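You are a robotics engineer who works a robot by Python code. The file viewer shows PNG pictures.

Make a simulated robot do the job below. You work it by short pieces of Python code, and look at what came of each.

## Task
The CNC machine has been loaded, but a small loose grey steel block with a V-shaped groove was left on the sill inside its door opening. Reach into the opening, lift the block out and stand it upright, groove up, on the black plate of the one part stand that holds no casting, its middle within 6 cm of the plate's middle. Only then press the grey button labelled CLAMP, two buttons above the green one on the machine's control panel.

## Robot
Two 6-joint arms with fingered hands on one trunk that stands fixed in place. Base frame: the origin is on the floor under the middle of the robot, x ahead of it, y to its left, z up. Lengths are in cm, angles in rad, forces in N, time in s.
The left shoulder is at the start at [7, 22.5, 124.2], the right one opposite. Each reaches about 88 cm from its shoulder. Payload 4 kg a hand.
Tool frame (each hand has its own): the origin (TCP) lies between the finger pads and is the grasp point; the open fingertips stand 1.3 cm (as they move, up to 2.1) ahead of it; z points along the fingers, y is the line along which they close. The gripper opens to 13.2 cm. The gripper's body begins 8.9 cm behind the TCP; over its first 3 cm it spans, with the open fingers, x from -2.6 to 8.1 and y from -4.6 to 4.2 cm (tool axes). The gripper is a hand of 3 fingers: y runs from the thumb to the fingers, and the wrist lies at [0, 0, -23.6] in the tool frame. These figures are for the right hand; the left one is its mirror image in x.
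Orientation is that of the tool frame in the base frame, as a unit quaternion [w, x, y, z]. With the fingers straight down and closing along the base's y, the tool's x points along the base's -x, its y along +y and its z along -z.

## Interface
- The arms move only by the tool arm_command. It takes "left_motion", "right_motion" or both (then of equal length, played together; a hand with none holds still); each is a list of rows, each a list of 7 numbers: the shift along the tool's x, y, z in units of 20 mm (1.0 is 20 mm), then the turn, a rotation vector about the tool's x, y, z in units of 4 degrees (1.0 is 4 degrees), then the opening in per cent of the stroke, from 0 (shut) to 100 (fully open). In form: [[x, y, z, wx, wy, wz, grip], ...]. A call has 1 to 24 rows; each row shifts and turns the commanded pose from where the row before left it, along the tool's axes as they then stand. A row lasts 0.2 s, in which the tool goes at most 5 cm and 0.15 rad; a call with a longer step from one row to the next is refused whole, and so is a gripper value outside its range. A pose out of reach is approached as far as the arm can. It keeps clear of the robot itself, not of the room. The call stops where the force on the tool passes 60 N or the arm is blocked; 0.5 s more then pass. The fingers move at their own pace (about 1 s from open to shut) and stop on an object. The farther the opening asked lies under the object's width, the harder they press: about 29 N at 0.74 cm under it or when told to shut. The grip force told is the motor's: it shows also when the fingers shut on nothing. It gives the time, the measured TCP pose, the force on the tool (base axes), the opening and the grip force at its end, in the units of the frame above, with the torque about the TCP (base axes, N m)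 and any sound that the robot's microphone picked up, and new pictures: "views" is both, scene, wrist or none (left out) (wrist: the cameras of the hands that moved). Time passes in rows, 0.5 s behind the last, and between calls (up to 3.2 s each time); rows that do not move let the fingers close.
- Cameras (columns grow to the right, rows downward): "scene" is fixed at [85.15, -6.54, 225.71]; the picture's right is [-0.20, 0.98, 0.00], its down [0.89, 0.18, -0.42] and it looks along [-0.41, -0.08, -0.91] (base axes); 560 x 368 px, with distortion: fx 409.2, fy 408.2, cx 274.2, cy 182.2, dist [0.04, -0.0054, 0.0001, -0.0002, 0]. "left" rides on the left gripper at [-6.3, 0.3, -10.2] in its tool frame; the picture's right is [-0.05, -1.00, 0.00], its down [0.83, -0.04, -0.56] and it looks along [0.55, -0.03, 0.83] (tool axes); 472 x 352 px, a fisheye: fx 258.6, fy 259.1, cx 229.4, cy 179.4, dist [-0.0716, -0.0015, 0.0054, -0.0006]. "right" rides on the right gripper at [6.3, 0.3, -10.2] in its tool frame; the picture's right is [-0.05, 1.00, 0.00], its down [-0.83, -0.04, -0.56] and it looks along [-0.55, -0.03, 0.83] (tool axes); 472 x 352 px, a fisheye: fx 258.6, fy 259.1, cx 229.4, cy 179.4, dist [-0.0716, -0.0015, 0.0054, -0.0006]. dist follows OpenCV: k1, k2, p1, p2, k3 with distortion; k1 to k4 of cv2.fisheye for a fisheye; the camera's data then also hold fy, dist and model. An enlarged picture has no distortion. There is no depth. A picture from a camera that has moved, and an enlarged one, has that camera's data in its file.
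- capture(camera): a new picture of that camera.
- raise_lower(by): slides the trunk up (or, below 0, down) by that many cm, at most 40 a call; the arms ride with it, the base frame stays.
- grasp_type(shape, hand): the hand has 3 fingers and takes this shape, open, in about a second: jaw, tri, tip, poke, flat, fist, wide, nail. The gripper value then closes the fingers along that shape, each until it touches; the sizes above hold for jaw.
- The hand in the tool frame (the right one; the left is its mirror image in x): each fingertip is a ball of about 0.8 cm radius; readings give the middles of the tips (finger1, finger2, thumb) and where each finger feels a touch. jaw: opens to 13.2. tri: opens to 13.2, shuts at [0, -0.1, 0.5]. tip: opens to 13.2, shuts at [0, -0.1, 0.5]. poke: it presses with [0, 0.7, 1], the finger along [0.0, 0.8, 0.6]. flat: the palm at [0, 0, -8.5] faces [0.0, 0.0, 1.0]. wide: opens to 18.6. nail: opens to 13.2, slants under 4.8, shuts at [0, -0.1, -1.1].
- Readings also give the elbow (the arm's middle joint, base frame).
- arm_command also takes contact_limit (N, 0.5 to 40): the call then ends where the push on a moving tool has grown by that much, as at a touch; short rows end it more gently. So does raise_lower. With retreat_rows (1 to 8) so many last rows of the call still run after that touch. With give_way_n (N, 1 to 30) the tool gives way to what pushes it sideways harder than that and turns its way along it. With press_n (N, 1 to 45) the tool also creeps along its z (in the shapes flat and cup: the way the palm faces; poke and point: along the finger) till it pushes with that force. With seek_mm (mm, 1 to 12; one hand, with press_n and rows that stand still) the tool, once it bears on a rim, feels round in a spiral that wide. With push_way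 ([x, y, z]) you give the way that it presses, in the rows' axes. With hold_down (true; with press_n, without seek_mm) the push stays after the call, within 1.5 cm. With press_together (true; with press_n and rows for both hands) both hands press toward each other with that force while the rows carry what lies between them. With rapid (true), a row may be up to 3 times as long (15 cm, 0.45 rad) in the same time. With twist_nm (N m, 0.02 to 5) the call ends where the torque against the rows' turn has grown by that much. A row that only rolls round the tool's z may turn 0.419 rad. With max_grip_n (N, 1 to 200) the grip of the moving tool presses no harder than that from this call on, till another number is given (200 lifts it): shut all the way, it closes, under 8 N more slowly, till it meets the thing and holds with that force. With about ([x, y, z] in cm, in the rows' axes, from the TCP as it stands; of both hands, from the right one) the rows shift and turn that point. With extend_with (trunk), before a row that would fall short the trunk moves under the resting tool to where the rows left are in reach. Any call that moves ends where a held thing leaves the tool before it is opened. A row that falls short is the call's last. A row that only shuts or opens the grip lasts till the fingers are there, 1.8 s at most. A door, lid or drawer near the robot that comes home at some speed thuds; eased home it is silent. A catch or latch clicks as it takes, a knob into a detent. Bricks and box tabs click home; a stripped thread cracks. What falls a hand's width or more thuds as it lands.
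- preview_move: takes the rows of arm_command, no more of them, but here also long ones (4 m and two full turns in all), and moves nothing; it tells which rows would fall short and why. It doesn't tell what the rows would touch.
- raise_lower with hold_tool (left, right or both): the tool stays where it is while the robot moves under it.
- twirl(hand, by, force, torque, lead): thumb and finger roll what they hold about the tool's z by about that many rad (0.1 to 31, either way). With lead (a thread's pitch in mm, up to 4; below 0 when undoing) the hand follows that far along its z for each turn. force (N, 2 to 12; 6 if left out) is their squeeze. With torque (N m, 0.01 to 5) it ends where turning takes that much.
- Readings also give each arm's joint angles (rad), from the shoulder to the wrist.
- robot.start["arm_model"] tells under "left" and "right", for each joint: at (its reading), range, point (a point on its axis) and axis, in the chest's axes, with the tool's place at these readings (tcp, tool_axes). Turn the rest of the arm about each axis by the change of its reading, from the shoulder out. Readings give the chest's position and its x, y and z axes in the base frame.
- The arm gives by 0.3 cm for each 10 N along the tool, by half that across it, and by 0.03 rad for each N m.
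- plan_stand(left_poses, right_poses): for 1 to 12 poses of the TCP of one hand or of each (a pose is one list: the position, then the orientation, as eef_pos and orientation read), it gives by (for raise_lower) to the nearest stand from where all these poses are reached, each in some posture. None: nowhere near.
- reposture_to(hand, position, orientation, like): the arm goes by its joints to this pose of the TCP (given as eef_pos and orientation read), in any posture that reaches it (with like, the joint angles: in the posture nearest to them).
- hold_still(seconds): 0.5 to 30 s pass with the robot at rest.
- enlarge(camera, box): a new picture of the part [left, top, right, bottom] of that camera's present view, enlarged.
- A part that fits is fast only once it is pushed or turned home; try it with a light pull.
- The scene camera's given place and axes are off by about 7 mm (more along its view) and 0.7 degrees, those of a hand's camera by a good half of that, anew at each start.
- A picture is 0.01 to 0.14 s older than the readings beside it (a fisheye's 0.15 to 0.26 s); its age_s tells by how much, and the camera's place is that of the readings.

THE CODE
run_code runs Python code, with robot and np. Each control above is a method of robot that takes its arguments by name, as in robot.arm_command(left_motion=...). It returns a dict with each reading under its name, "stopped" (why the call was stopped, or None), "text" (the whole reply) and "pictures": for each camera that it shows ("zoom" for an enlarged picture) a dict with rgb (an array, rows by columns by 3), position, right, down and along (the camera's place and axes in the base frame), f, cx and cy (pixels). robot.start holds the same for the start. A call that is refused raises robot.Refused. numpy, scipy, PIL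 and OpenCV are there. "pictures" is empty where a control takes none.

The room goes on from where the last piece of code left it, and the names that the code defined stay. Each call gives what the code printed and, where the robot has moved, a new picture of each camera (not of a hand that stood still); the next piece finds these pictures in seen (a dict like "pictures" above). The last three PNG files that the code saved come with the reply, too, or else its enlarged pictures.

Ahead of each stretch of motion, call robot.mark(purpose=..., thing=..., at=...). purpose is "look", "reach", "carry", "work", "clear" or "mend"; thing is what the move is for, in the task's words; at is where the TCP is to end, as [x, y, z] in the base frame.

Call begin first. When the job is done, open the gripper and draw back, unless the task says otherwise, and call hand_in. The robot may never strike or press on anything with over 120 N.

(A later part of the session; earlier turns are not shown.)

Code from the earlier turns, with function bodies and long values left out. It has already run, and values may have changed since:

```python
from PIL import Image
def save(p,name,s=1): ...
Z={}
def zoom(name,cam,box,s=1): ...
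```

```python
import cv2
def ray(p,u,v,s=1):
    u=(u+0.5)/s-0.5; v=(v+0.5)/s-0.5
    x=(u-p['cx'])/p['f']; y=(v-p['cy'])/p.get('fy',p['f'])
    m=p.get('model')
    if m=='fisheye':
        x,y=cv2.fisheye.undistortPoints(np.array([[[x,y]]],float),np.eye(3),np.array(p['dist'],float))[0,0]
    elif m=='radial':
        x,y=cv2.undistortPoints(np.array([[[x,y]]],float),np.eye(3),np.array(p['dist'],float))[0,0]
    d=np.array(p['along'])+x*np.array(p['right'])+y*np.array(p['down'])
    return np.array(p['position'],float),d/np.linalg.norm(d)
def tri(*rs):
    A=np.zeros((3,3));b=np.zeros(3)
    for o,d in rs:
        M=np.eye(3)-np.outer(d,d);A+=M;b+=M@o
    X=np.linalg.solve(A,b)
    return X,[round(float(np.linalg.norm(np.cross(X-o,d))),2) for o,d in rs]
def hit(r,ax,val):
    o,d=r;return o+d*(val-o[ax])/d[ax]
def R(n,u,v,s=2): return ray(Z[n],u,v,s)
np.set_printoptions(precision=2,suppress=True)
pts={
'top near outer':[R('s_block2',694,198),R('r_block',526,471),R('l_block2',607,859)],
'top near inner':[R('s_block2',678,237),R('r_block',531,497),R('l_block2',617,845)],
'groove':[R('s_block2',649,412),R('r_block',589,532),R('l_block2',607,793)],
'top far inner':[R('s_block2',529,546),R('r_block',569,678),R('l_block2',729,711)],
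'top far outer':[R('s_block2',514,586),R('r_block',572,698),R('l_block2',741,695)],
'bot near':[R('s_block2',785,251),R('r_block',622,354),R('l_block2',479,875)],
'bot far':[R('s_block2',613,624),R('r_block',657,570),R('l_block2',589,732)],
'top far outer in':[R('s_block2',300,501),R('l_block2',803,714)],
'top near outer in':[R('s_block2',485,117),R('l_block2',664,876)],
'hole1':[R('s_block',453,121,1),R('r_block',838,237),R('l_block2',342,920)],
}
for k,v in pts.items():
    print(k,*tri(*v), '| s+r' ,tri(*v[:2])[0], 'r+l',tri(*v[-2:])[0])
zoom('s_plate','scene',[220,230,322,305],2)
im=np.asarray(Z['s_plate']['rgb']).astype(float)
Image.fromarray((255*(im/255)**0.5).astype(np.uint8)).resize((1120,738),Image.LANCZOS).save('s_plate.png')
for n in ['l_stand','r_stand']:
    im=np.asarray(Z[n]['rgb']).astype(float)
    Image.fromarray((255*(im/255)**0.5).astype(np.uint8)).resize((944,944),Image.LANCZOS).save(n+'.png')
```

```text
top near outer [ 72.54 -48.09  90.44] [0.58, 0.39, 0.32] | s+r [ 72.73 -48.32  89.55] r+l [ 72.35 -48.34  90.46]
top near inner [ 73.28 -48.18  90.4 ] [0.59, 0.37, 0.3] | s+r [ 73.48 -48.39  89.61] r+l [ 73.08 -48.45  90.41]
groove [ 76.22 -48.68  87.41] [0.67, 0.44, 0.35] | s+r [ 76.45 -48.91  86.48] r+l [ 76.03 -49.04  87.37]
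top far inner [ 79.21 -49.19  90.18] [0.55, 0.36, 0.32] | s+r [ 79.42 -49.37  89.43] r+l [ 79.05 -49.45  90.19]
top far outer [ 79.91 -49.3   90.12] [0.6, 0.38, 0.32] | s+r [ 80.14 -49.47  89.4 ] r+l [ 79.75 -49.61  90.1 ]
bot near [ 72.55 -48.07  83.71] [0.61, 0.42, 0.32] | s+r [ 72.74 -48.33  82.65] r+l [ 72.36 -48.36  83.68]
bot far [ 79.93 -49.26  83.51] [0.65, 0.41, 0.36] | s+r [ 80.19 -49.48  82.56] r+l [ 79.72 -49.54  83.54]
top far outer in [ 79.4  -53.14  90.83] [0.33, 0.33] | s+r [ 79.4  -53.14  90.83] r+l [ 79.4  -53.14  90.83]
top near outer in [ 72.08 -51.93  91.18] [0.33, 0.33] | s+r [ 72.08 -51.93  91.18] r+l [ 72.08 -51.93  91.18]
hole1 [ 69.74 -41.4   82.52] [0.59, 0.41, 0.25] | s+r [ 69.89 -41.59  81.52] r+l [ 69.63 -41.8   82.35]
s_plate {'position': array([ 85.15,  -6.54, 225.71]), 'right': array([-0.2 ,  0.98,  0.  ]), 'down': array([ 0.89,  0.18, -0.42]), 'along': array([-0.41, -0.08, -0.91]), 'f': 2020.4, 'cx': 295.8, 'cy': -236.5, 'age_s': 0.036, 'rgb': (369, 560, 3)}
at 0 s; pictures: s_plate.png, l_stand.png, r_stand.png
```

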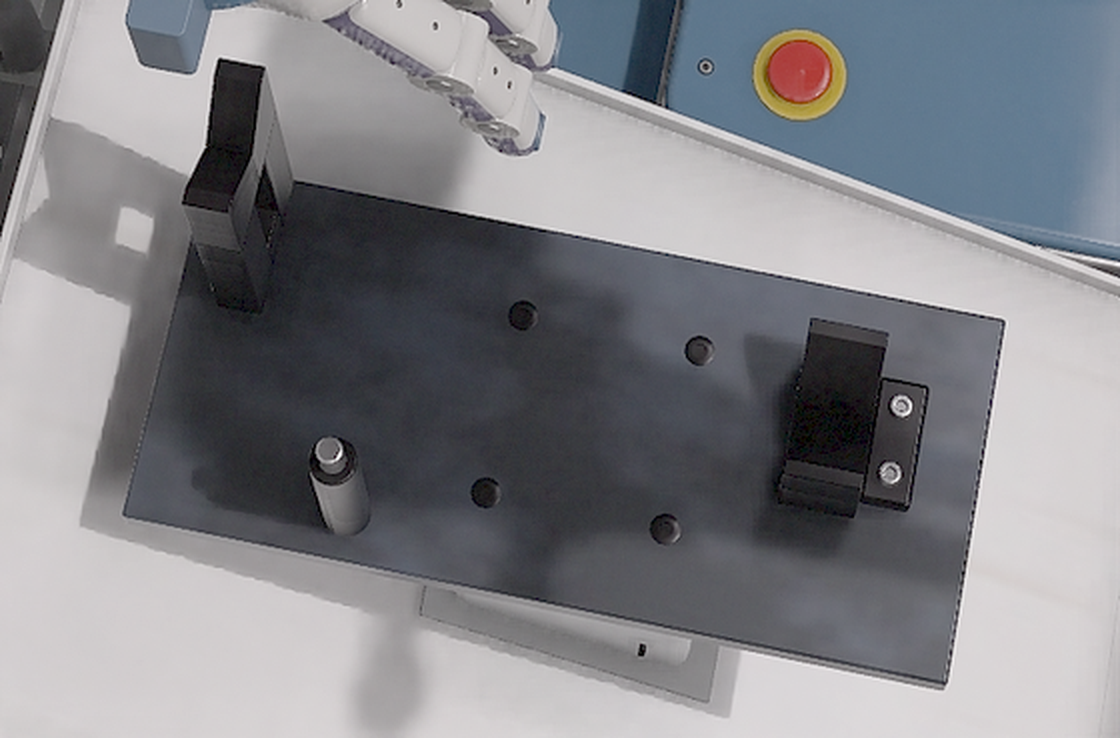

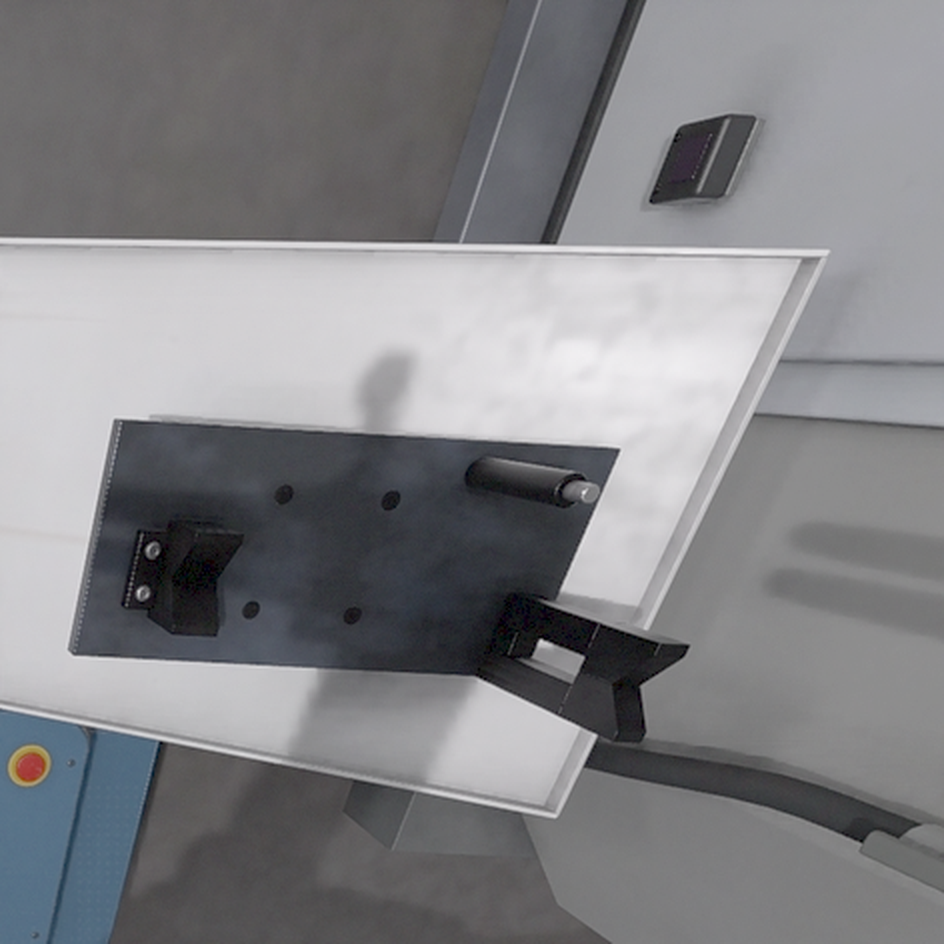

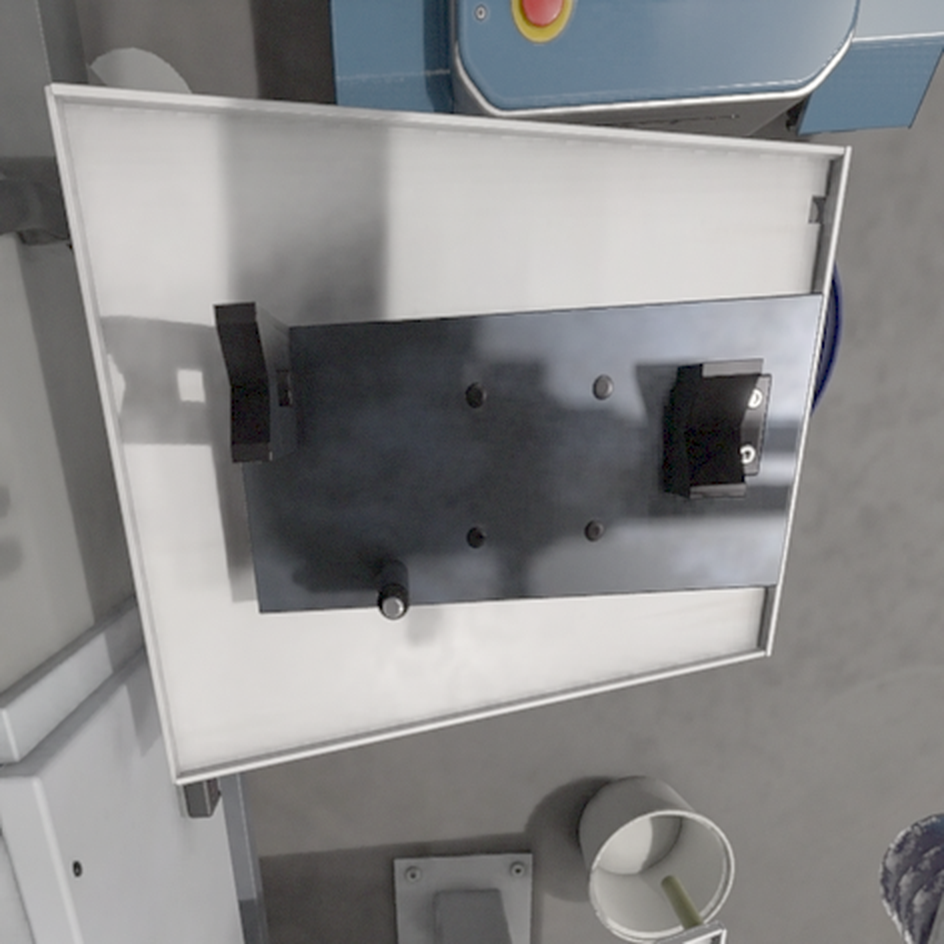

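```python
pts2={
'far right corner':[R('s_plate',123,514),R('r_stand',259,612),R('l_stand',620,448)],
'far left corner':[R('s_plate',945,683),R('r_stand',781,584),R('l_stand',122,421)],
'near left corner':[R('s_plate',1004,321),R('r_stand',824,294),R('l_stand',78,654)],
'h near right':[R('s_plate',523,316),R('r_stand',476,395),R('l_stand',352,616)],
'h near left':[R('s_plate',699,351),R('r_stand',603,386),R('l_stand',251,610)],
'h far right':[R('s_plate',486,493),R('r_stand',476,537),R('l_stand',391,500)],
'h far left':[R('s_plate',665,529),R('r_stand',595,531),R('l_stand',284,494)],
'pin top':[R('s_plate',328,449),R('r_stand',393,607),R('l_stand',590,492)],
'tall near in':[R('s_plate',264,66),R('r_stand',254,303),R('l_stand',617,740)],
'tall far out':[R('s_plate',183,203),R('r_stand',233,462),R('l_stand',690,645)],
'screw near':[R('s_plate',901,406),R('r_stand',755,398),R('l_stand',143,594)],
'screw far':[R('s_plate',891,472),R('r_stand',747,455),R('l_stand',153,550)],
'lowV near left top':[R('s_plate',888,334),R('r_stand',762,360),R('l_stand',172,634)],
'lowV near right top':[R('s_plate',812,319),R('r_stand',702,363),R('l_stand',218,636)],
'tray far right':[R('s_stand',82,246,1),R('r_stand',177,783),R('l_stand',829,251)],
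}
for k,v in pts2.items():
    print(k,*tri(*v), '| s+r' ,tri(*v[:2])[0], 'r+l',tri(*v[-2:])[0])
zoom('l_panel','left',[420,100,472,200],2)
zoom('r_panel','right',[0,0,130,150],2)
zoom('s_sill','scene',[0,180,230,368],2)
```

```text
far right corner [ 58.4  -30.59  71.23] [0.65, 0.47, 0.22] | s+r [ 58.4  -30.78  69.24] r+l [ 58.26 -31.04  70.91]
far left corner [58.39  0.8  70.97] [0.77, 0.33, 0.48] | s+r [58.46  1.46 68.71] r+l [58.23  0.39 71.18]
near left corner [44.66  0.68 71.4 ] [0.87, 0.45, 0.47] | s+r [44.17  1.58 67.94] r+l [44.55  0.21 71.43]
h near right [ 48.06 -17.35  71.43] [0.7, 0.45, 0.3] | s+r [ 47.73 -17.24  68.  ] r+l [ 47.89 -17.75  71.22]
h near left [ 48.03 -10.48  71.22] [0.74, 0.43, 0.35] | s+r [ 47.69 -10.08  67.82] r+l [ 47.88 -10.88  71.14]
h far right [ 54.95 -17.38  71.26] [0.74, 0.45, 0.32] | s+r [ 54.89 -17.25  68.52] r+l [ 54.8  -17.79  71.11]
h far left [ 54.95 -10.48  71.18] [0.73, 0.41, 0.36] | s+r [ 54.91 -10.13  68.59] r+l [ 54.82 -10.87  71.13]
pin top [ 56.73 -22.34  82.23] [0.59, 0.41, 0.22] | s+r [ 56.73 -22.35  80.52] r+l [ 56.62 -22.72  82.02]
tall near in [ 44.75 -27.14  86.52] [0.52, 0.44, 0.1] | s+r [ 44.38 -27.38  84.38] r+l [ 44.57 -27.61  86.08]
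tall far out [ 50.03 -28.82  86.16] [0.54, 0.42, 0.15] | s+r [ 49.93 -29.01  84.65] r+l [ 49.88 -29.26  85.81]
screw near [48.9  -2.56 72.4 ] [0.74, 0.39, 0.41] | s+r [48.69 -1.94 69.65] r+l [48.78 -2.96 72.44]
screw far [51.48 -2.55 72.35] [0.77, 0.42, 0.4] | s+r [51.35 -1.95 69.79] r+l [51.39 -2.97 72.35]
lowV near left top [47.31 -3.64 76.36] [0.76, 0.43, 0.41] | s+r [47.03 -3.01 73.51] r+l [47.2  -4.05 76.34]
lowV near right top [47.32 -6.55 76.43] [0.8, 0.47, 0.39] | s+r [46.97 -5.97 73.22] r+l [47.2  -6.99 76.34]
tray far right [ 68.63 -37.63  71.14] [0.61, 0.36, 0.3] | s+r [ 68.83 -37.85  69.57] r+l [ 68.42 -37.87  71.2 ]
l_panel {'position': array([ 61.25,  22.79, 148.11]), 'right': array([ 0.05, -1.  , -0.  ]), 'down': array([-0.83, -0.04,  0.56]), 'along': array([-0.56, -0.03, -0.83]), 'f': 620.9, 'cx': -603.7, 'cy': 369.4, 'age_s': 0.169, 'rgb': (472, 472, 3)}
r_panel {'position': array([ 48.51, -22.14, 134.33]), 'right': array([ 0.05,  1.  , -0.  ]), 'down': array([ 0.83, -0.04,  0.55]), 'along': array([ 0.55, -0.03, -0.83]), 'f': 233.3, 'cx': 500.2, 'cy': 500.2, 'age_s': 0.217, 'rgb': (472, 472, 3)}
s_sill {'position': array([ 85.15,  -6.54, 225.71]), 'right': array([-0.2 ,  0.98,  0.  ]), 'down': array([ 0.89,  0.18, -0.42]), 'along': array([-0.41, -0.08, -0.91]), 'f': 808.3, 'cx': 559.4, 'cy': 4.2, 'age_s': 0.036, 'rgb': (369, 560, 3)}
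at 0 s; pictures: l_panel.png, r_panel.png, s_sill.png
```

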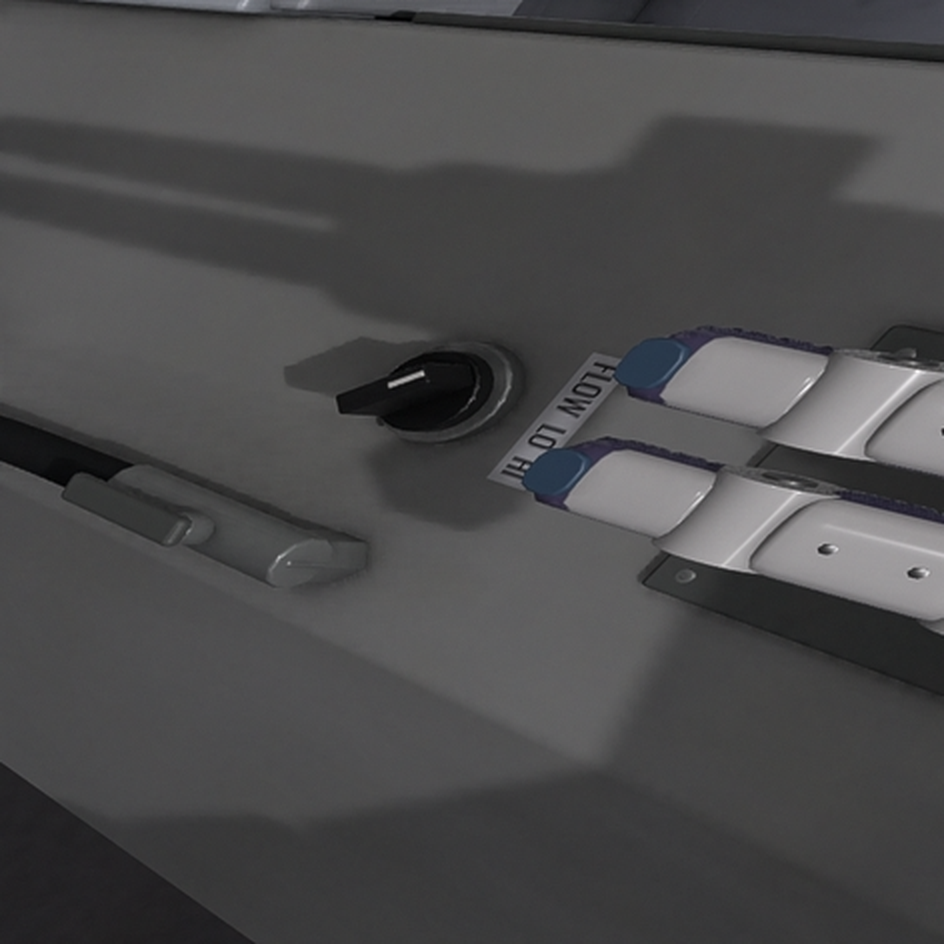

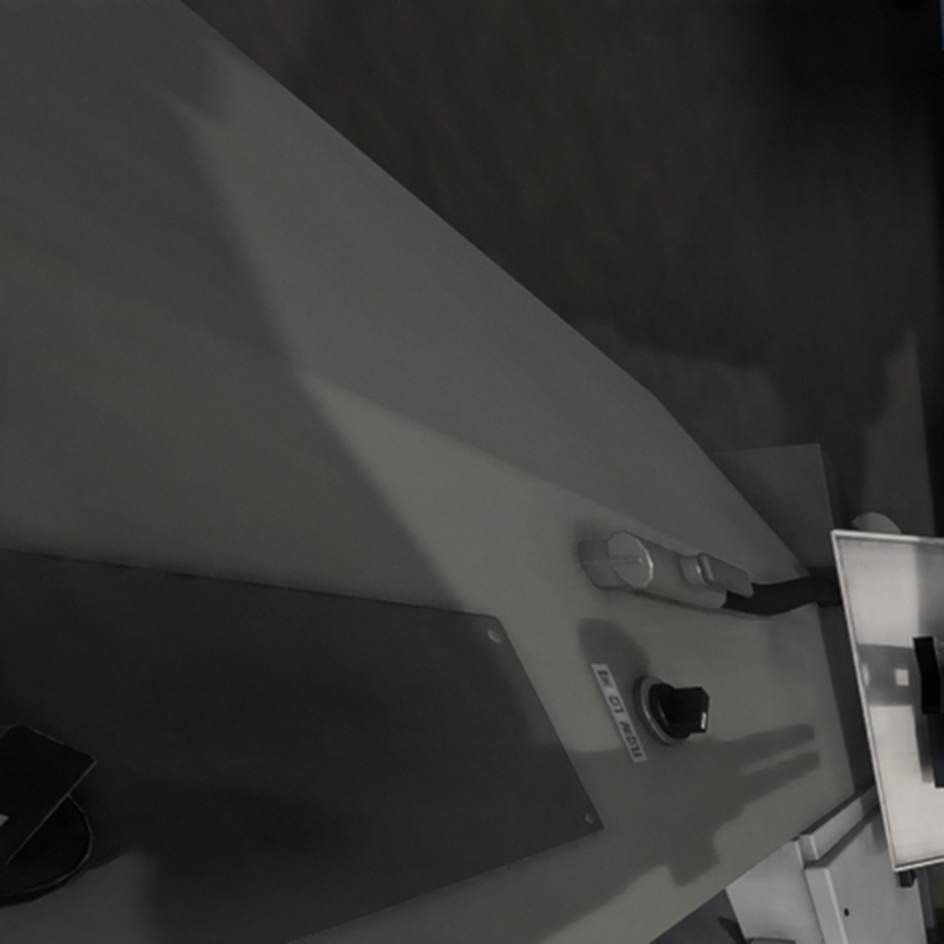

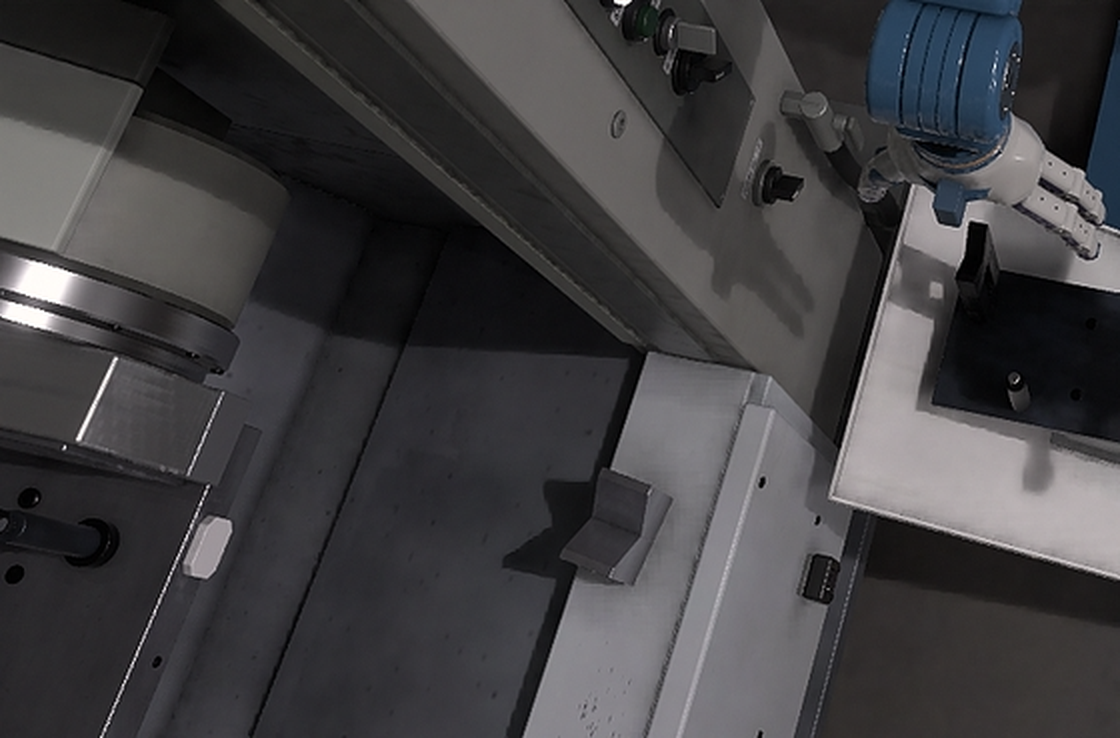

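```python
pts3={
'panel bot near':[R('s_hand',84,284),R('r_panel',498,616),R('l_panel',639,578)],
'screw near':[R('s_hand',79,296),R('r_panel',494,636),R('l_panel',685,575)],
'panel bot far':[R('s_hand',11,514),R('r_panel',603,828),R('l_panel',888,326)],
'flow label 1':[R('s_hand',93,370),R('r_panel',592,665),R('l_panel',520,489)],
'flow label 2':[R('s_hand',62,497),R('r_panel',646,760),R('l_panel',594,353)],
'nozzle top':[R('s_hand',208,299),R('r_panel',630,560),R('l_panel',300,562)],
}
for k,v in pts3.items():
    print(k,*tri(*v), '| s+r' ,tri(*v[:2])[0], 'r+l',tri(*v[-2:])[0])
for n,(u,v) in {'sill corner out':(755,372),'sill corner in':(647,352),'sill in far':(526,737),'sill out far':(648,737),'lip near':(773,408),'lip far':(678,737),'lipin near':(745,403)}.items():
    print(n,hit(R('s_sill',u,v),2,83.6))
for y in [-39.5,-40,-40.5,-41]:
    print(y,'door edge',hit(R('s_sill',755,372),1,y),hit(R('s_sill',378,0),1,y))
```

```text
panel bot near [ 44.73 -43.83 108.19] [0.07, 0.08, 0.02] | s+r [ 44.75 -43.79 108.27] r+l [ 44.66 -44.03 108.04]
screw near [ 45.49 -43.54 109.23] [0.17, 0.08, 0.13] | s+r [ 45.56 -43.54 109.26] r+l [ 45.39 -43.64 109.19]
panel bot far [ 53.71 -43.93 108.11] [0.31, 0.17, 0.14] | s+r [ 53.77 -44.02 107.92] r+l [ 53.57 -44.07 108.1 ]
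flow label 1 [ 46.27 -44.03 103.35] [0.25, 0.14, 0.17] | s+r [ 46.37 -44.02 103.4 ] r+l [ 46.13 -44.24 103.23]
flow label 2 [ 51.07 -44.12 102.12] [0.32, 0.2, 0.14] | s+r [ 51.12 -44.21 101.93] r+l [ 50.93 -44.35 102.03]
nozzle top [ 41.82 -41.19 100.98] [0.2, 0.23, 0.12] | s+r [ 42.08 -40.89 101.77] r+l [ 41.61 -41.7  100.53]
sill corner out [ 61.26 -44.    83.6 ]
sill corner in [ 61.46 -53.85  83.6 ]
sill in far [ 92.98 -53.48  83.6 ]
sill out far [ 91.04 -43.9   83.6 ]
lip near [ 63.96 -41.55  83.6 ]
lip far [ 90.57 -41.54  83.6 ]
lipin near [ 64.02 -44.07  83.6 ]
-39.5 door edge [ 64.13 -39.5  100.67] [ 64.98 -39.5  169.87]
-40 door edge [ 63.81 -40.    98.77] [ 64.68 -40.   169.02]
-40.5 door edge [ 63.49 -40.5   96.87] [ 64.37 -40.5  168.17]
-41 door edge [ 63.17 -41.    94.98] [ 64.07 -41.   167.33]
at 0 s; pictures: none, as the robot has not moved
```

```python
from scipy.spatial.transform import Rotation as Rot, Slerp
from scipy.optimize import least_squares
AM=robot.start['arm_model']['right']
def fk(q,chest,CA=None,full=False):
    if CA is None: CA=np.array(robot.start['chest axes']).T
    Rm=np.eye(3);t=np.zeros(3);P=[]
    for i in range(7):
        a=np.array(AM['axis'][i]);p=np.array(AM['point'][i])
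        P.append(Rm@p+t)
        if np.linalg.norm(a)<.5: continue
        r=Rot.from_rotvec(a/np.linalg.norm(a)*(q[i]-AM['at'][i])).as_matrix()
        t=Rm@(p-r@p)+t;Rm=Rm@r
    pos=CA@(Rm@np.array(AM['tcp'])+t)+chest
    Rt=CA@Rm@np.array(AM['tool_axes']).T
    if full: return pos,Rt,[CA@x+chest for x in P]
    return pos,Rt
q0=np.array(robot.start['right_joint angles']);C0=np.array(robot.start['chest position'])
print(fk(q0,C0,full=True))
idx=[0,1,3,4,5,6]
lo=np.array([AM['range'][i][0] for i in idx]);hi=np.array([AM['range'][i][1] for i in idx])
def ik(pos,Rt,chest,qs):
    def f(x):
        q=np.zeros(7);q[idx]=x
        p,r=fk(q,chest)
        return np.r_[p-pos,20*Rot.from_matrix(Rt.T@r).as_rotvec(),0.01*(x-qs[idx])]
    s=least_squares(f,np.clip(qs[idx],lo+1e-3,hi-1e-3),bounds=(lo,hi))
    q=np.zeros(7);q[idx]=s.x
    return q,np.linalg.norm(s.fun[:6])
def side(psi,p):
    psi,p=np.radians([psi,p])
    z=np.array([np.cos(p)*np.cos(psi),np.cos(p)*np.sin(psi),-np.sin(p)])
    y=np.array([np.sin(psi),-np.cos(psi),0]);return np.c_[np.cross(y,z),y,z]
def quat(Rm):
    x=Rot.from_matrix(Rm).as_quat();return [float(x[3]),float(x[0]),float(x[1]),float(x[2])]
def mat(q): return Rot.from_quat([q[1],q[2],q[3],q[0]]).as_matrix()
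G=np.array([75.8,-50.9,87.5])
for psi in [-72,-75,-77,-79,-81]:
  for p in [15,20]:
    Rg=side(psi,p);C=C0+[0,0,-25]
    q,e=ik(G,Rg,C,np.array([1.7,0.1,0,0.6,1.4,-1.3,0]))
    print(psi,p,q,round(e,2),fk(q,C,full=True)[2][5],robot.plan_stand(right_poses=[list(map(float,G))+quat(Rg)]).get('by'))
for y in [-42.5,-42,-41.5]:
    print('clamp',hit(R('s_btn2',562,310),1,y),'green',hit(R('s_btn2',746,595),1,y))
print('tray2',tri(R('l_block',490,368),ray(robot.start['pictures']['right'],560,582,3)))
```

```text
(array([ 52.29, -22.54, 125.09]), array([[-1.  , -0.  ,  0.01],
       [-0.  ,  1.  , -0.  ],
       [-0.01, -0.  , -1.  ]]), [array([  7.05, -15.54, 124.23]), array([  7.05, -22.54, 124.23]), array([ 10.22, -22.54, 133.38]), array([ 20.45, -22.54, 153.73]), array([ 31.04, -22.54, 154.1 ]), array([ 51.94, -22.54, 148.72]), array([ 52.02, -22.54, 143.22])])
-72 15 [1.82 0.11 0.   0.68 1.62 1.09 0.36] 0.0 [ 68.74 -29.19  93.62] None
-72 20 [1.85 0.12 0.   0.67 1.73 1.07 0.27] 0.0 [ 68.94 -29.78  95.58] None
-75 15 [1.74 0.1  0.   0.52 1.69 1.15 0.27] 0.0 [ 69.89 -28.85  93.62] None
-75 20 [1.76 0.11 0.   0.5  1.8  1.13 0.19] 0.0 [ 70.05 -29.45  95.58] None
-77 15 [1.64 0.1  0.   0.31 1.75 1.2  0.17] 0.0 [ 70.66 -28.66  93.62] None
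-77 20 [1.65 0.11 0.   0.28 1.86 1.2  0.08] 0.0 [ 70.8  -29.26  95.58] None
-79 15 [1.58 0.09 0.   0.19 1.79 1.24 0.11] 0.42 [ 70.81 -28.54  93.65] None
-79 20 [1.61 0.1  0.   0.19 1.88 1.23 0.05] 0.44 [ 70.89 -29.14  95.58] None
-81 15 [1.58 0.09 0.   0.19 1.79 1.25 0.12] 0.92 [ 70.82 -28.44  93.68] None
-81 20 [1.61 0.1  0.   0.19 1.88 1.24 0.06] 0.93 [ 70.9  -29.03  95.59] None
clamp [ 50.96 -42.5  146.53] green [ 50.9  -42.5  136.29]
clamp [ 51.43 -42.   147.63] green [ 51.38 -42.   137.54]
clamp [ 51.91 -41.5  148.73] green [ 51.85 -41.5  138.78]
tray2 (array([ 96.43, -38.54,  69.96]), [0.38, 0.38])
at 0 s; pictures: scene
```

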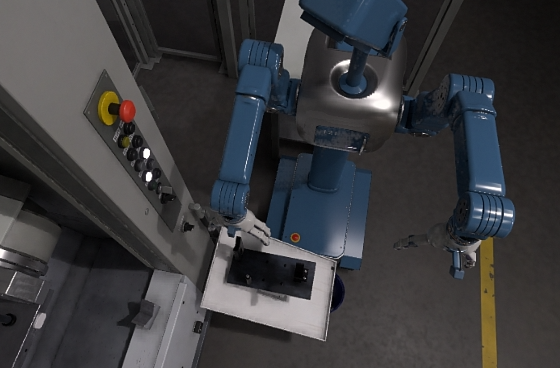

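```python
for psi in [-72,-77,-80,-82,-84,-86,-90]:
  for p in [18]:
    r=robot.plan_stand(right_poses=[list(map(float,G))+quat(side(psi,p))])
    print(psi,p,{k:v for k,v in r.items() if k!='pictures'})
```

```text
-72 18 {'stopped': None, 'text': 'by: None', 'by': None}
-77 18 {'stopped': None, 'text': 'by: None', 'by': None}
-80 18 {'stopped': None, 'text': 'by: None', 'by': None}
-82 18 {'stopped': None, 'text': 'by: None', 'by': None}
-84 18 {'stopped': None, 'text': 'by: None', 'by': None}
-86 18 {'stopped': None, 'text': 'by: None', 'by': None}
-90 18 {'stopped': None, 'text': 'by: None', 'by': None}
at 0 s; pictures: scene
```

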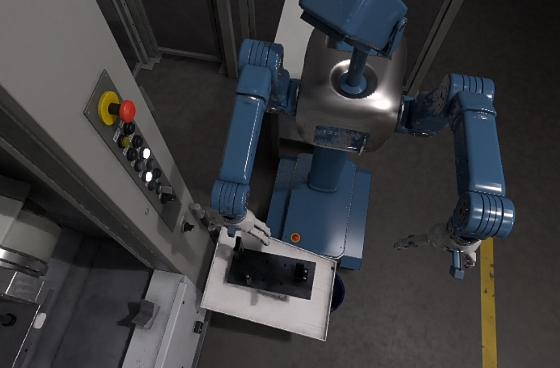

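```python
def ps(pos,Rm): return robot.plan_stand(right_poses=[list(map(float,pos))+quat(Rm)])['by']
print('start',ps([54.73,-22.52,124.11],mat([0,0,1,0])))
for p in [10,20,35,50,65]:
    print(p,[(psi,ps(G,side(psi,p))) for psi in [-30,-45,-55,-60,-65,-70,-75]])
for dx in [-1,-2,-3,-4,-6,-8]:
    print(dx,ps(G+[dx,0,0],side(-76,20)))
```

```text
start 0.0
10 [(-30, -30.0), (-45, -30.0), (-55, -30.0), (-60, -30.0), (-65, -30.0), (-70, None), (-75, None)]
20 [(-30, -30.0), (-45, -30.0), (-55, -30.0), (-60, -30.0), (-65, -30.0), (-70, None), (-75, None)]
35 [(-30, -20.0), (-45, -20.0), (-55, -20.0), (-60, -20.0), (-65, None), (-70, None), (-75, None)]
50 [(-30, -20.0), (-45, -20.0), (-55, None), (-60, None), (-65, None), (-70, None), (-75, None)]
65 [(-30, None), (-45, None), (-55, None), (-60, None), (-65, None), (-70, None), (-75, None)]
-1 None
-2 None
-3 -30.0
-4 -30.0
-6 -30.0
-8 -30.0
at 0 s; pictures: scene
```

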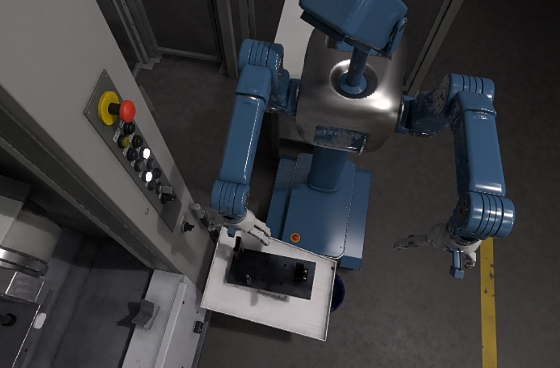

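```python
def rows_from(p0,R0,poses,grips):
    rows=[];p=np.array(p0,float);Rm=R0
    for (pp,RR),g in zip(poses,grips):
        d=Rm.T@(np.array(pp)-p)/2.0
        w=Rot.from_matrix(Rm.T@RR).as_rotvec()/np.radians(4)
        rows.append([float(x) for x in np.r_[d,w,g]]);p=np.array(pp,float);Rm=RR
    return rows
def interp(p0,R0,p1,R1,n):
    s=Slerp([0,1],Rot.from_matrix([R0,R1]))
    return [(np.array(p0)+(np.array(p1)-np.array(p0))*t,s(t).as_matrix()) for t in np.arange(1,n+1)/n]
P0=np.array(robot.start['right_eef_pos']);R0=mat(robot.start['right_orientation'])
for psi in [-65,-70,-74,-78,-82,-86]:
    Rg=side(psi,20);g=G+[0,0,27]
    pre=g-10*Rg[:,2]
    poses=interp(P0,R0,pre,Rg,18)+interp(pre,Rg,g,Rg,4)
    r=robot.preview_move(right_motion=rows_from(P0,R0,poses,[100]*22))
    print(psi,r['text'])
```

```text
-65 every row is in reach
right fingertips at the last pose, as now bent (base frame): [[69.2, -54.8, 115.4], [68.9, -54.1, 113.2], [82.5, -48.1, 114.3]]
-70 every row is in reach
right fingertips at the last pose, as now bent (base frame): [[68.9, -54.3, 115.5], [68.6, -53.5, 113.2], [82.7, -48.7, 114.4]]
-74 every row is in reach
right fingertips at the last pose, as now bent (base frame): [[68.7, -53.8, 115.5], [68.5, -53.0, 113.2], [82.9, -49.2, 114.4]]
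-78 right hand would fall short: row 22 (row 22: joint 6 at its end (1 is at the shoulder); short by 1.2 cm and 0.0 rad; another posture of the arm reaches the last pose; with extend_with the robot looks for a place from which the rows are in reach)
right fingertips at the last pose, as now bent (base frame): [[68.5, -53.3, 115.5], [68.3, -52.5, 113.2], [83.0, -49.7, 114.4]]
-82 right hand would fall short: row 10, 11, 13 (row 10: the arm is stretched; short by 0.7 cm and 0.035 rad; no clear posture reaches the last pose from here; it does with the tool turned by [0.017, -0.175, 0.489] rad about the base axes; with extend_with the robot looks for a place from which the rows are in reach)
right fingertips at the last pose, as now bent (base frame): [[68.4, -52.8, 115.5], [68.3, -52.0, 113.2], [83.1, -50.2, 114.4]]
-86 right hand would fall short: row 9, 10, 11, 12, 13, 14, 16 (row 9: the arm is stretched; short by 1.5 cm and 0.105 rad; no clear posture reaches the last pose from here; it does with the tool turned by [0.017, -0.175, 0.489] rad about the base axes; with extend_with the robot looks for a place from which the rows are in reach)
right fingertips at the last pose, as now bent (base frame): [[68.3, -52.3, 115.5], [68.2, -51.5, 113.2], [83.1, -50.7, 114.4]]
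at 0 s; pictures: scene
```

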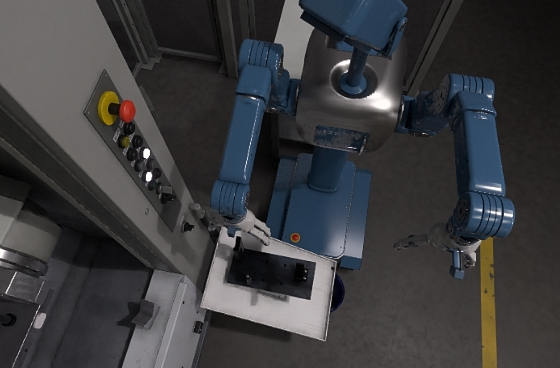

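```python
for y in [-22,-22.5,-23]:
    print(y,hit(R('s_hand',492,487),1,y),hit(R('s_hand',487,548),1,y))
def proj(p,X):
    d=np.array(X,float)-p['position'];x=np.array([d@p['right'],d@p['down']])/(d@p['along'])
    m=p.get('model')
    if m=='fisheye': x=cv2.fisheye.distortPoints(x.reshape(1,1,2),np.eye(3),np.array(p['dist'],float))[0,0]
    elif m=='radial':
        r2=x@x;x=x*(1+p['dist'][0]*r2+p['dist'][1]*r2*r2)
    return np.array([p['cx']+p['f']*x[0],p['cy']+p.get('fy',p['f'])*x[1]])
for t in robot.start['right_fingertips']:
    print('tip',2*proj(Z['s_hand'],P0+R0@np.array(t))+.5)
def path_wrist(p0,R0,p1,R1,n):
    w0=p0-23.6*R0[:,2];w1=p1-23.6*R1[:,2]
    return [(w+23.6*r[:,2],r) for w,r in interp(w0,R0,w1,R1,n)]
for dz in [27,23]:
 for p in [14,18]:
  for psi in [-76,-79,-82,-85]:
    Rg=side(psi,p);g=G+[0,0,dz]
    pre=g-10*Rg[:,2]
    poses=path_wrist(P0,R0,pre,Rg,18)+interp(pre,Rg,g,Rg,4)
    r=robot.preview_move(right_motion=rows_from(P0,R0,poses,[100]*22))
    print(dz,p,psi,r['text'].split('\n')[0][:150])
zoom('s_lhand','scene',[390,190,530,290],2)
zoom('l_rhand','left',[440,120,472,260],2)
```

```text
-22 [ 57.93 -22.   135.91] [ 59.2  -22.   134.19]
-22.5 [ 57.05 -22.5  133.01] [ 58.36 -22.5  131.23]
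-23 [ 56.17 -23.   130.1 ] [ 57.52 -23.   128.27]
tip [772.55 519.27]
tip [756.32 592.48]
tip [309.97 466.27]
27 14 -76 every row is in reach
27 14 -79 right hand would fall short: row 22 (row 22: joint 6 at its end (1 is at the shoulder); short by 0.7 cm and 0.0 rad; the last pose is in reach with th
27 14 -82 right hand would fall short: row 20, 21, 22 (row 20: joint 6 at its end (1 is at the shoulder); short by 2.4 cm and 0.0 rad; no clear posture reaches 
27 14 -85 right hand would fall short: row 17, 18, 22 (row 17: joint 6 at its end (1 is at the shoulder); short by 0.8 cm and 0.035 rad; no clear posture reache
27 18 -76 every row is in reach
27 18 -79 right hand would fall short: row 22 (row 22: joint 6 at its end (1 is at the shoulder); short by 1.7 cm and 0.0 rad; no clear posture reaches the last
27 18 -82 right hand would fall short: row 19, 21, 22 (row 19: joint 6 at its end (1 is at the shoulder); short by 0.9 cm and 0.0 rad; no clear posture reaches 
27 18 -85 right hand would fall short: row 17, 18, 22 (row 17: the arm is stretched; short by 0.9 cm and 0.035 rad; no clear posture reaches the last pose from 
23 14 -76 every row is in reach
23 14 -79 right hand would fall short: row 22 (row 22: the arm is stretched; short by 2.1 cm and 0.0 rad; no clear posture reaches the last pose from here; it d
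23 14 -82 right hand would fall short: row 19, 20, 21, 22 (row 19: joint 6 at its end (1 is at the shoulder); short by 1.7 cm and 0.0 rad; no clear posture reac
23 14 -85 right hand would fall short: row 17, 18, 22 (row 17: the arm is stretched; short by 0.8 cm and 0.035 rad; no clear posture reaches the last pose from 
23 18 -76 every row is in reach
23 18 -79 right hand would fall short: row 22 (row 22: joint 6 at its end (1 is at the shoulder); short by 1.7 cm and 0.0 rad; no clear posture reaches the last
23 18 -82 right hand would fall short: row 19, 20, 21, 22 (row 19: joint 6 at its end (1 is at the shoulder); short by 1.1 cm and 0.0 rad; no clear posture reac
23 18 -85 right hand would fall short: row 17, 18, 21, 22 (row 17: the arm is stretched; short by 0.8 cm and 0.035 rad; no clear posture reaches the last pose f
s_lhand {'position': array([ 85.15,  -6.54, 225.71]), 'right': array([-0.2 ,  0.98,  0.  ]), 'down': array([ 0.89,  0.18, -0.42]), 'along': array([-0.41, -0.08, -0.91]), 'f': 1514.9, 'cx': -400.2, 'cy': -28.7, 'age_s': 0.036, 'rgb': (369, 560, 3)}
l_rhand {'position': array([ 61.25,  22.79, 148.11]), 'right': array([ 0.05, -1.  , -0.  ]), 'down': array([-0.83, -0.04,  0.56]), 'along': array([-0.56, -0.03, -0.83]), 'f': 480.6, 'cx': -460.2, 'cy': 195.1, 'age_s': 0.169, 'rgb': (472, 472, 3)}
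at 0 s; pictures: scene, s_lhand.png, l_rhand.png
```

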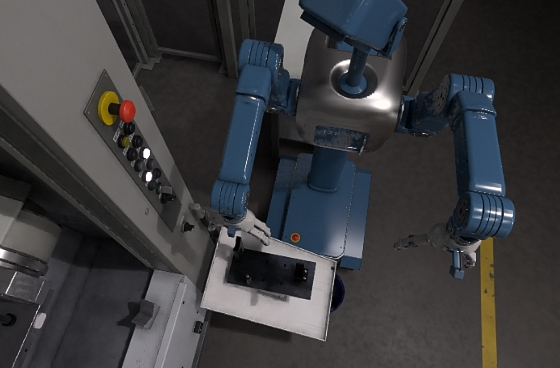

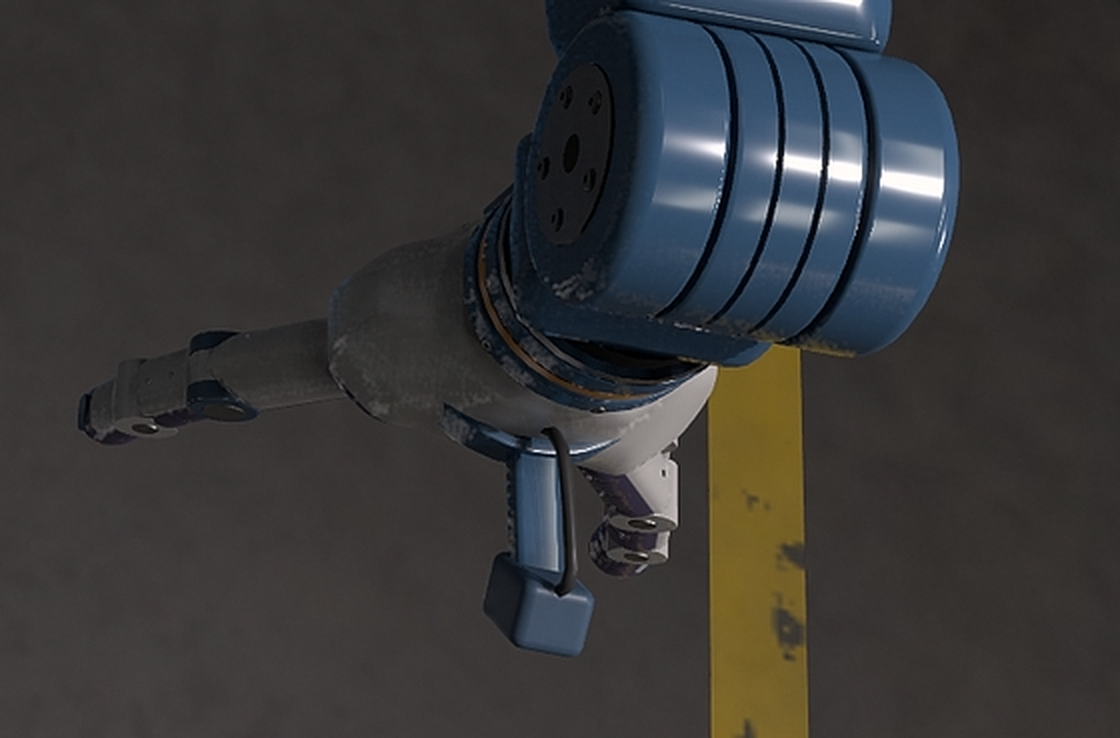

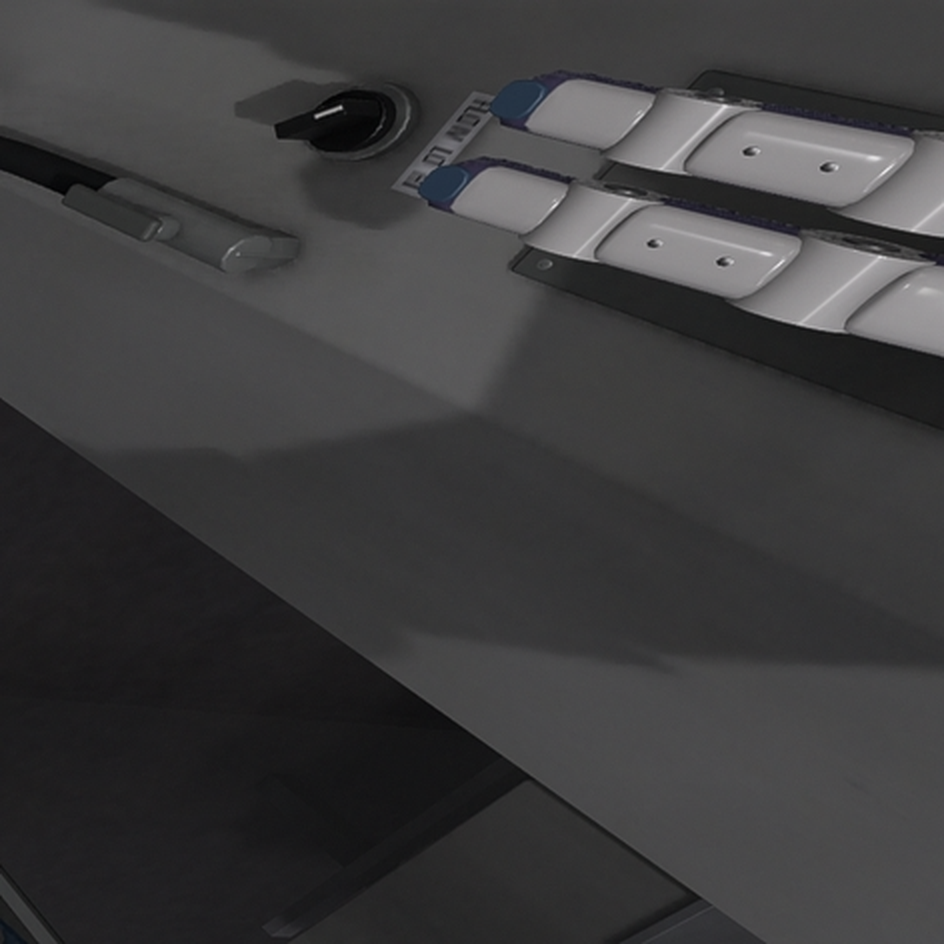

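```python
for n,uv in {'near out':(694,198),'near in':(485,117),'far out':(514,586),'far in':(300,501)}.items():
    print(n,hit(R('s_block2',*uv),2,90.3))
OB={'pillar':([25,-56,0],[61.9,-43.7,200]),'sill':([61.7,-53.7,0],[200,-41.3,83.7]),'knob':([46.5,-44,96],[51,-40,101.5]),
'nozzle':([39,-44,70],[44,-38,102]),'tray':([36,-38,0],[69,10,71.3]),'tall':([44.4,-29.5,70],[50.2,-27.0,86.5]),
'pin':([55.6,-23.6,70],[57.8,-21.3,82.3]),'lowV':([47.1,-7.1,70],[53.4,-1.7,76.5]),'stand2':([95,-39,0],[130,10,95]),'panel':([44.5,-44,120],[54,-39,180])}
def hand_spheres(op=13.2):
    S=[];ty=op/2+0.8
    for x,sg in [(1.2,1),(-1.2,1),(0,-1)]:
        for t in np.linspace(0,1,5): S.append([x,sg*(3.9+(ty-3.9)*t),-8.5+7.2*t,1.15])
        S+= [[x,sg*ty,0,.95],[x,sg*ty,1.0,.9]]
    for y in [-2,0,2]:
        for z in [-11,-13]: S.append([0,y,z,3])
    S+=[[0,0,-17,4],[0,0,-20,4.2],[0,0,-23.6,5.2],[6.6,0,-10.6,1.8],[-3.8,0,-10.5,1.5]]
    return np.array(S)
def clear(poses,op=13.2,extra=None):
    S=hand_spheres(op)
    if extra is not None: S=np.r_[S,extra]
    out={}
    for i,(p,r) in enumerate(poses):
        X=p+S[:,:3]@r.T
        for k,(a,b) in OB.items():
            d=(np.linalg.norm(np.maximum(np.maximum(np.array(a)-X,X-np.array(b)),0),axis=1)-S[:,3]).min()
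            if k not in out or d<out[k][0]: out[k]=(round(float(d),1),i)
    return {k:v for k,v in out.items() if v[0]<9}
def joints(poses,C,q,show=True):
    for i,(p,r) in enumerate(poses):
        q,e=ik(p,r,C,q)
        if show: print(i,p,q[idx],round(e,2))
    return q
def ease(n): 
    t=np.arange(1,n+1)/n;return 0.5*t+0.5*(3*t*t-2*t**3)
def swing(p0,Ra,p1,Rb,n,lead=1.0):
    w0=p0-23.6*Ra[:,2];w1=p1-23.6*Rb[:,2];s=Slerp([0,1],Rot.from_matrix([Ra,Rb]));out=[]
    for t in ease(n):
        t=min(t,1.0);r=s(t).as_matrix();tx=1-(1-t)**lead
        out.append((w0+(w1-w0)*np.array([tx,t,t])+23.6*r[:,2],r))
    return out
DZ=-25
Rg=side(-76,16);pre=G-11*Rg[:,2]
poses=swing(P0+[0,0,DZ],R0,pre,Rg,20,1.5)
print(clear(poses));q=joints(poses+interp(pre,Rg,G,Rg,3),C0+[1.5,0,DZ],q0)
rw=np.array(rows_from(P0+[0,0,DZ],R0,poses,[100]*20));print(np.linalg.norm(rw[:,:3],axis=1).max()*2,np.linalg.norm(rw[:,3:6],axis=1).max()*np.radians(4))
PL=np.array([50.5,-17,75.2])
for psi in [-20,-25,-30,-35]:
    for dz in [-19,-10]:
        Rp=side(psi,16);qq,e=ik(PL,Rp,C0+[1.5,0,dz],np.array([1.6,0,0,2.2,-2.6,-1.5,-1.7]))
        print(psi,dz,qq[idx],round(e,2),clear([(PL,Rp)],10.5))
```

```text
near out [ 72.96 -47.71  90.3 ]
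near in [ 72.32 -52.12  90.3 ]
far out [ 80.33 -48.78  90.3 ]
far in [ 79.68 -53.2   90.3 ]
{'pillar': (0.3, 16), 'sill': (3.9, 15), 'knob': (7.0, 12), 'tall': (2.9, 8), 'pin': (7.1, 7)}
0 [ 54.7 -23.2  98.4] [ 2.74 -0.    1.44 -0.03 -1.32 -1.61] 0.0
1 [ 54.69 -24.07  97.57] [ 2.71 -0.01  1.43 -0.07 -1.34 -1.65] 0.0
2 [ 54.74 -25.13  96.68] [ 2.68 -0.01  1.42 -0.12 -1.35 -1.7 ] 0.0
3 [ 54.89 -26.36  95.78] [ 2.65 -0.02  1.4  -0.18 -1.37 -1.75] 0.0
4 [ 55.15 -27.74  94.92] [ 2.61 -0.02  1.38 -0.24 -1.38 -1.81] 0.0
5 [ 55.57 -29.23  94.12] [ 2.56 -0.02  1.36 -0.32 -1.39 -1.87] 0.0
6 [ 56.16 -30.81  93.42] [ 2.52 -0.03  1.33 -0.39 -1.41 -1.94] 0.0
7 [ 56.95 -32.4   92.83] [ 2.47 -0.03  1.3  -0.48 -1.41 -2.01] 0.0
8 [ 57.94 -33.97  92.36] [ 2.42 -0.04  1.27 -0.56 -1.42 -2.08] 0.0
9 [ 59.13 -35.46  92.  ] [ 2.38 -0.04  1.23 -0.65 -1.42 -2.15] 0.0
10 [ 60.49 -36.81  91.74] [ 2.33 -0.05  1.2  -0.74 -1.42 -2.22] 0.0
11 [ 62.   -37.99  91.55] [ 2.28 -0.05  1.16 -0.83 -1.41 -2.29] 0.0
12 [ 63.61 -38.96  91.42] [ 2.24 -0.06  1.13 -0.92 -1.4  -2.35] 0.0
13 [ 65.27 -39.72  91.3 ] [ 2.19 -0.06  1.1  -1.01 -1.38 -2.41] 0.0
14 [ 66.92 -40.27  91.2 ] [ 2.15 -0.06  1.07 -1.09 -1.36 -2.47] 0.0
15 [ 68.52 -40.61  91.09] [ 2.12 -0.07  1.04 -1.16 -1.34 -2.53] 0.0
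16 [ 69.99 -40.78  90.96] [ 2.08 -0.07  1.01 -1.23 -1.32 -2.57] 0.0
17 [ 71.29 -40.81  90.82] [ 2.06 -0.07  0.99 -1.29 -1.3  -2.61] 0.0
18 [ 72.39 -40.75  90.67] [ 2.03 -0.07  0.98 -1.34 -1.28 -2.64] 0.0
19 [ 73.24 -40.64  90.53] [ 2.02 -0.08  0.97 -1.38 -1.27 -2.67] 0.0
20 [ 74.09 -44.06  89.52] [ 1.97 -0.01  0.91 -1.43 -1.23 -2.69] 0.0
21 [ 74.95 -47.48  88.51] [ 1.91  0.05  0.82 -1.46 -1.2  -2.73] 0.0
22 [ 75.8 -50.9  87.5] [ 1.83  0.11  0.69 -1.47 -1.16 -2.79] 0.0
1.9387672311273647 0.13183178796799658
-20 -19 [ 1.82 -0.4   2.26 -2.64 -1.68 -1.21] 5.29 {'tray': (1.6, 0), 'tall': (3.0, 0), 'pin': (5.1, 0), 'lowV': (2.5, 0)}
-20 -10 [ 1.54 -0.4   1.96 -2.52 -1.67 -1.31] 3.14 {'tray': (1.6, 0), 'tall': (3.0, 0), 'pin': (5.1, 0), 'lowV': (2.5, 0)}
-25 -19 [ 1.81 -0.4   2.23 -2.6  -1.67 -1.2 ] 6.49 {'tray': (1.6, 0), 'tall': (3.1, 0), 'pin': (5.6, 0), 'lowV': (2.1, 0)}
-25 -10 [ 1.52 -0.4   1.92 -2.46 -1.66 -1.3 ] 4.26 {'tray': (1.6, 0), 'tall': (3.1, 0), 'pin': (5.6, 0), 'lowV': (2.1, 0)}
-30 -19 [ 1.8  -0.4   2.21 -2.55 -1.65 -1.18] 7.68 {'tray': (1.6, 0), 'tall': (3.2, 0), 'pin': (6.1, 0), 'lowV': (1.7, 0)}
-30 -10 [ 1.5  -0.4   1.88 -2.41 -1.65 -1.3 ] 5.36 {'tray': (1.6, 0), 'tall': (3.2, 0), 'pin': (6.1, 0), 'lowV': (1.7, 0)}
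-35 -19 [ 1.78 -0.4   2.18 -2.5  -1.63 -1.17] 8.85 {'tray': (1.6, 0), 'tall': (3.4, 0), 'pin': (6.6, 0), 'lowV': (1.4, 0)}
-35 -10 [ 1.48 -0.4   1.83 -2.34 -1.63 -1.3 ] 6.42 {'tray': (1.6, 0), 'tall': (3.4, 0), 'pin': (6.6, 0), 'lowV': (1.4, 0)}
at 0 s; pictures: none, as the robot has not moved
```

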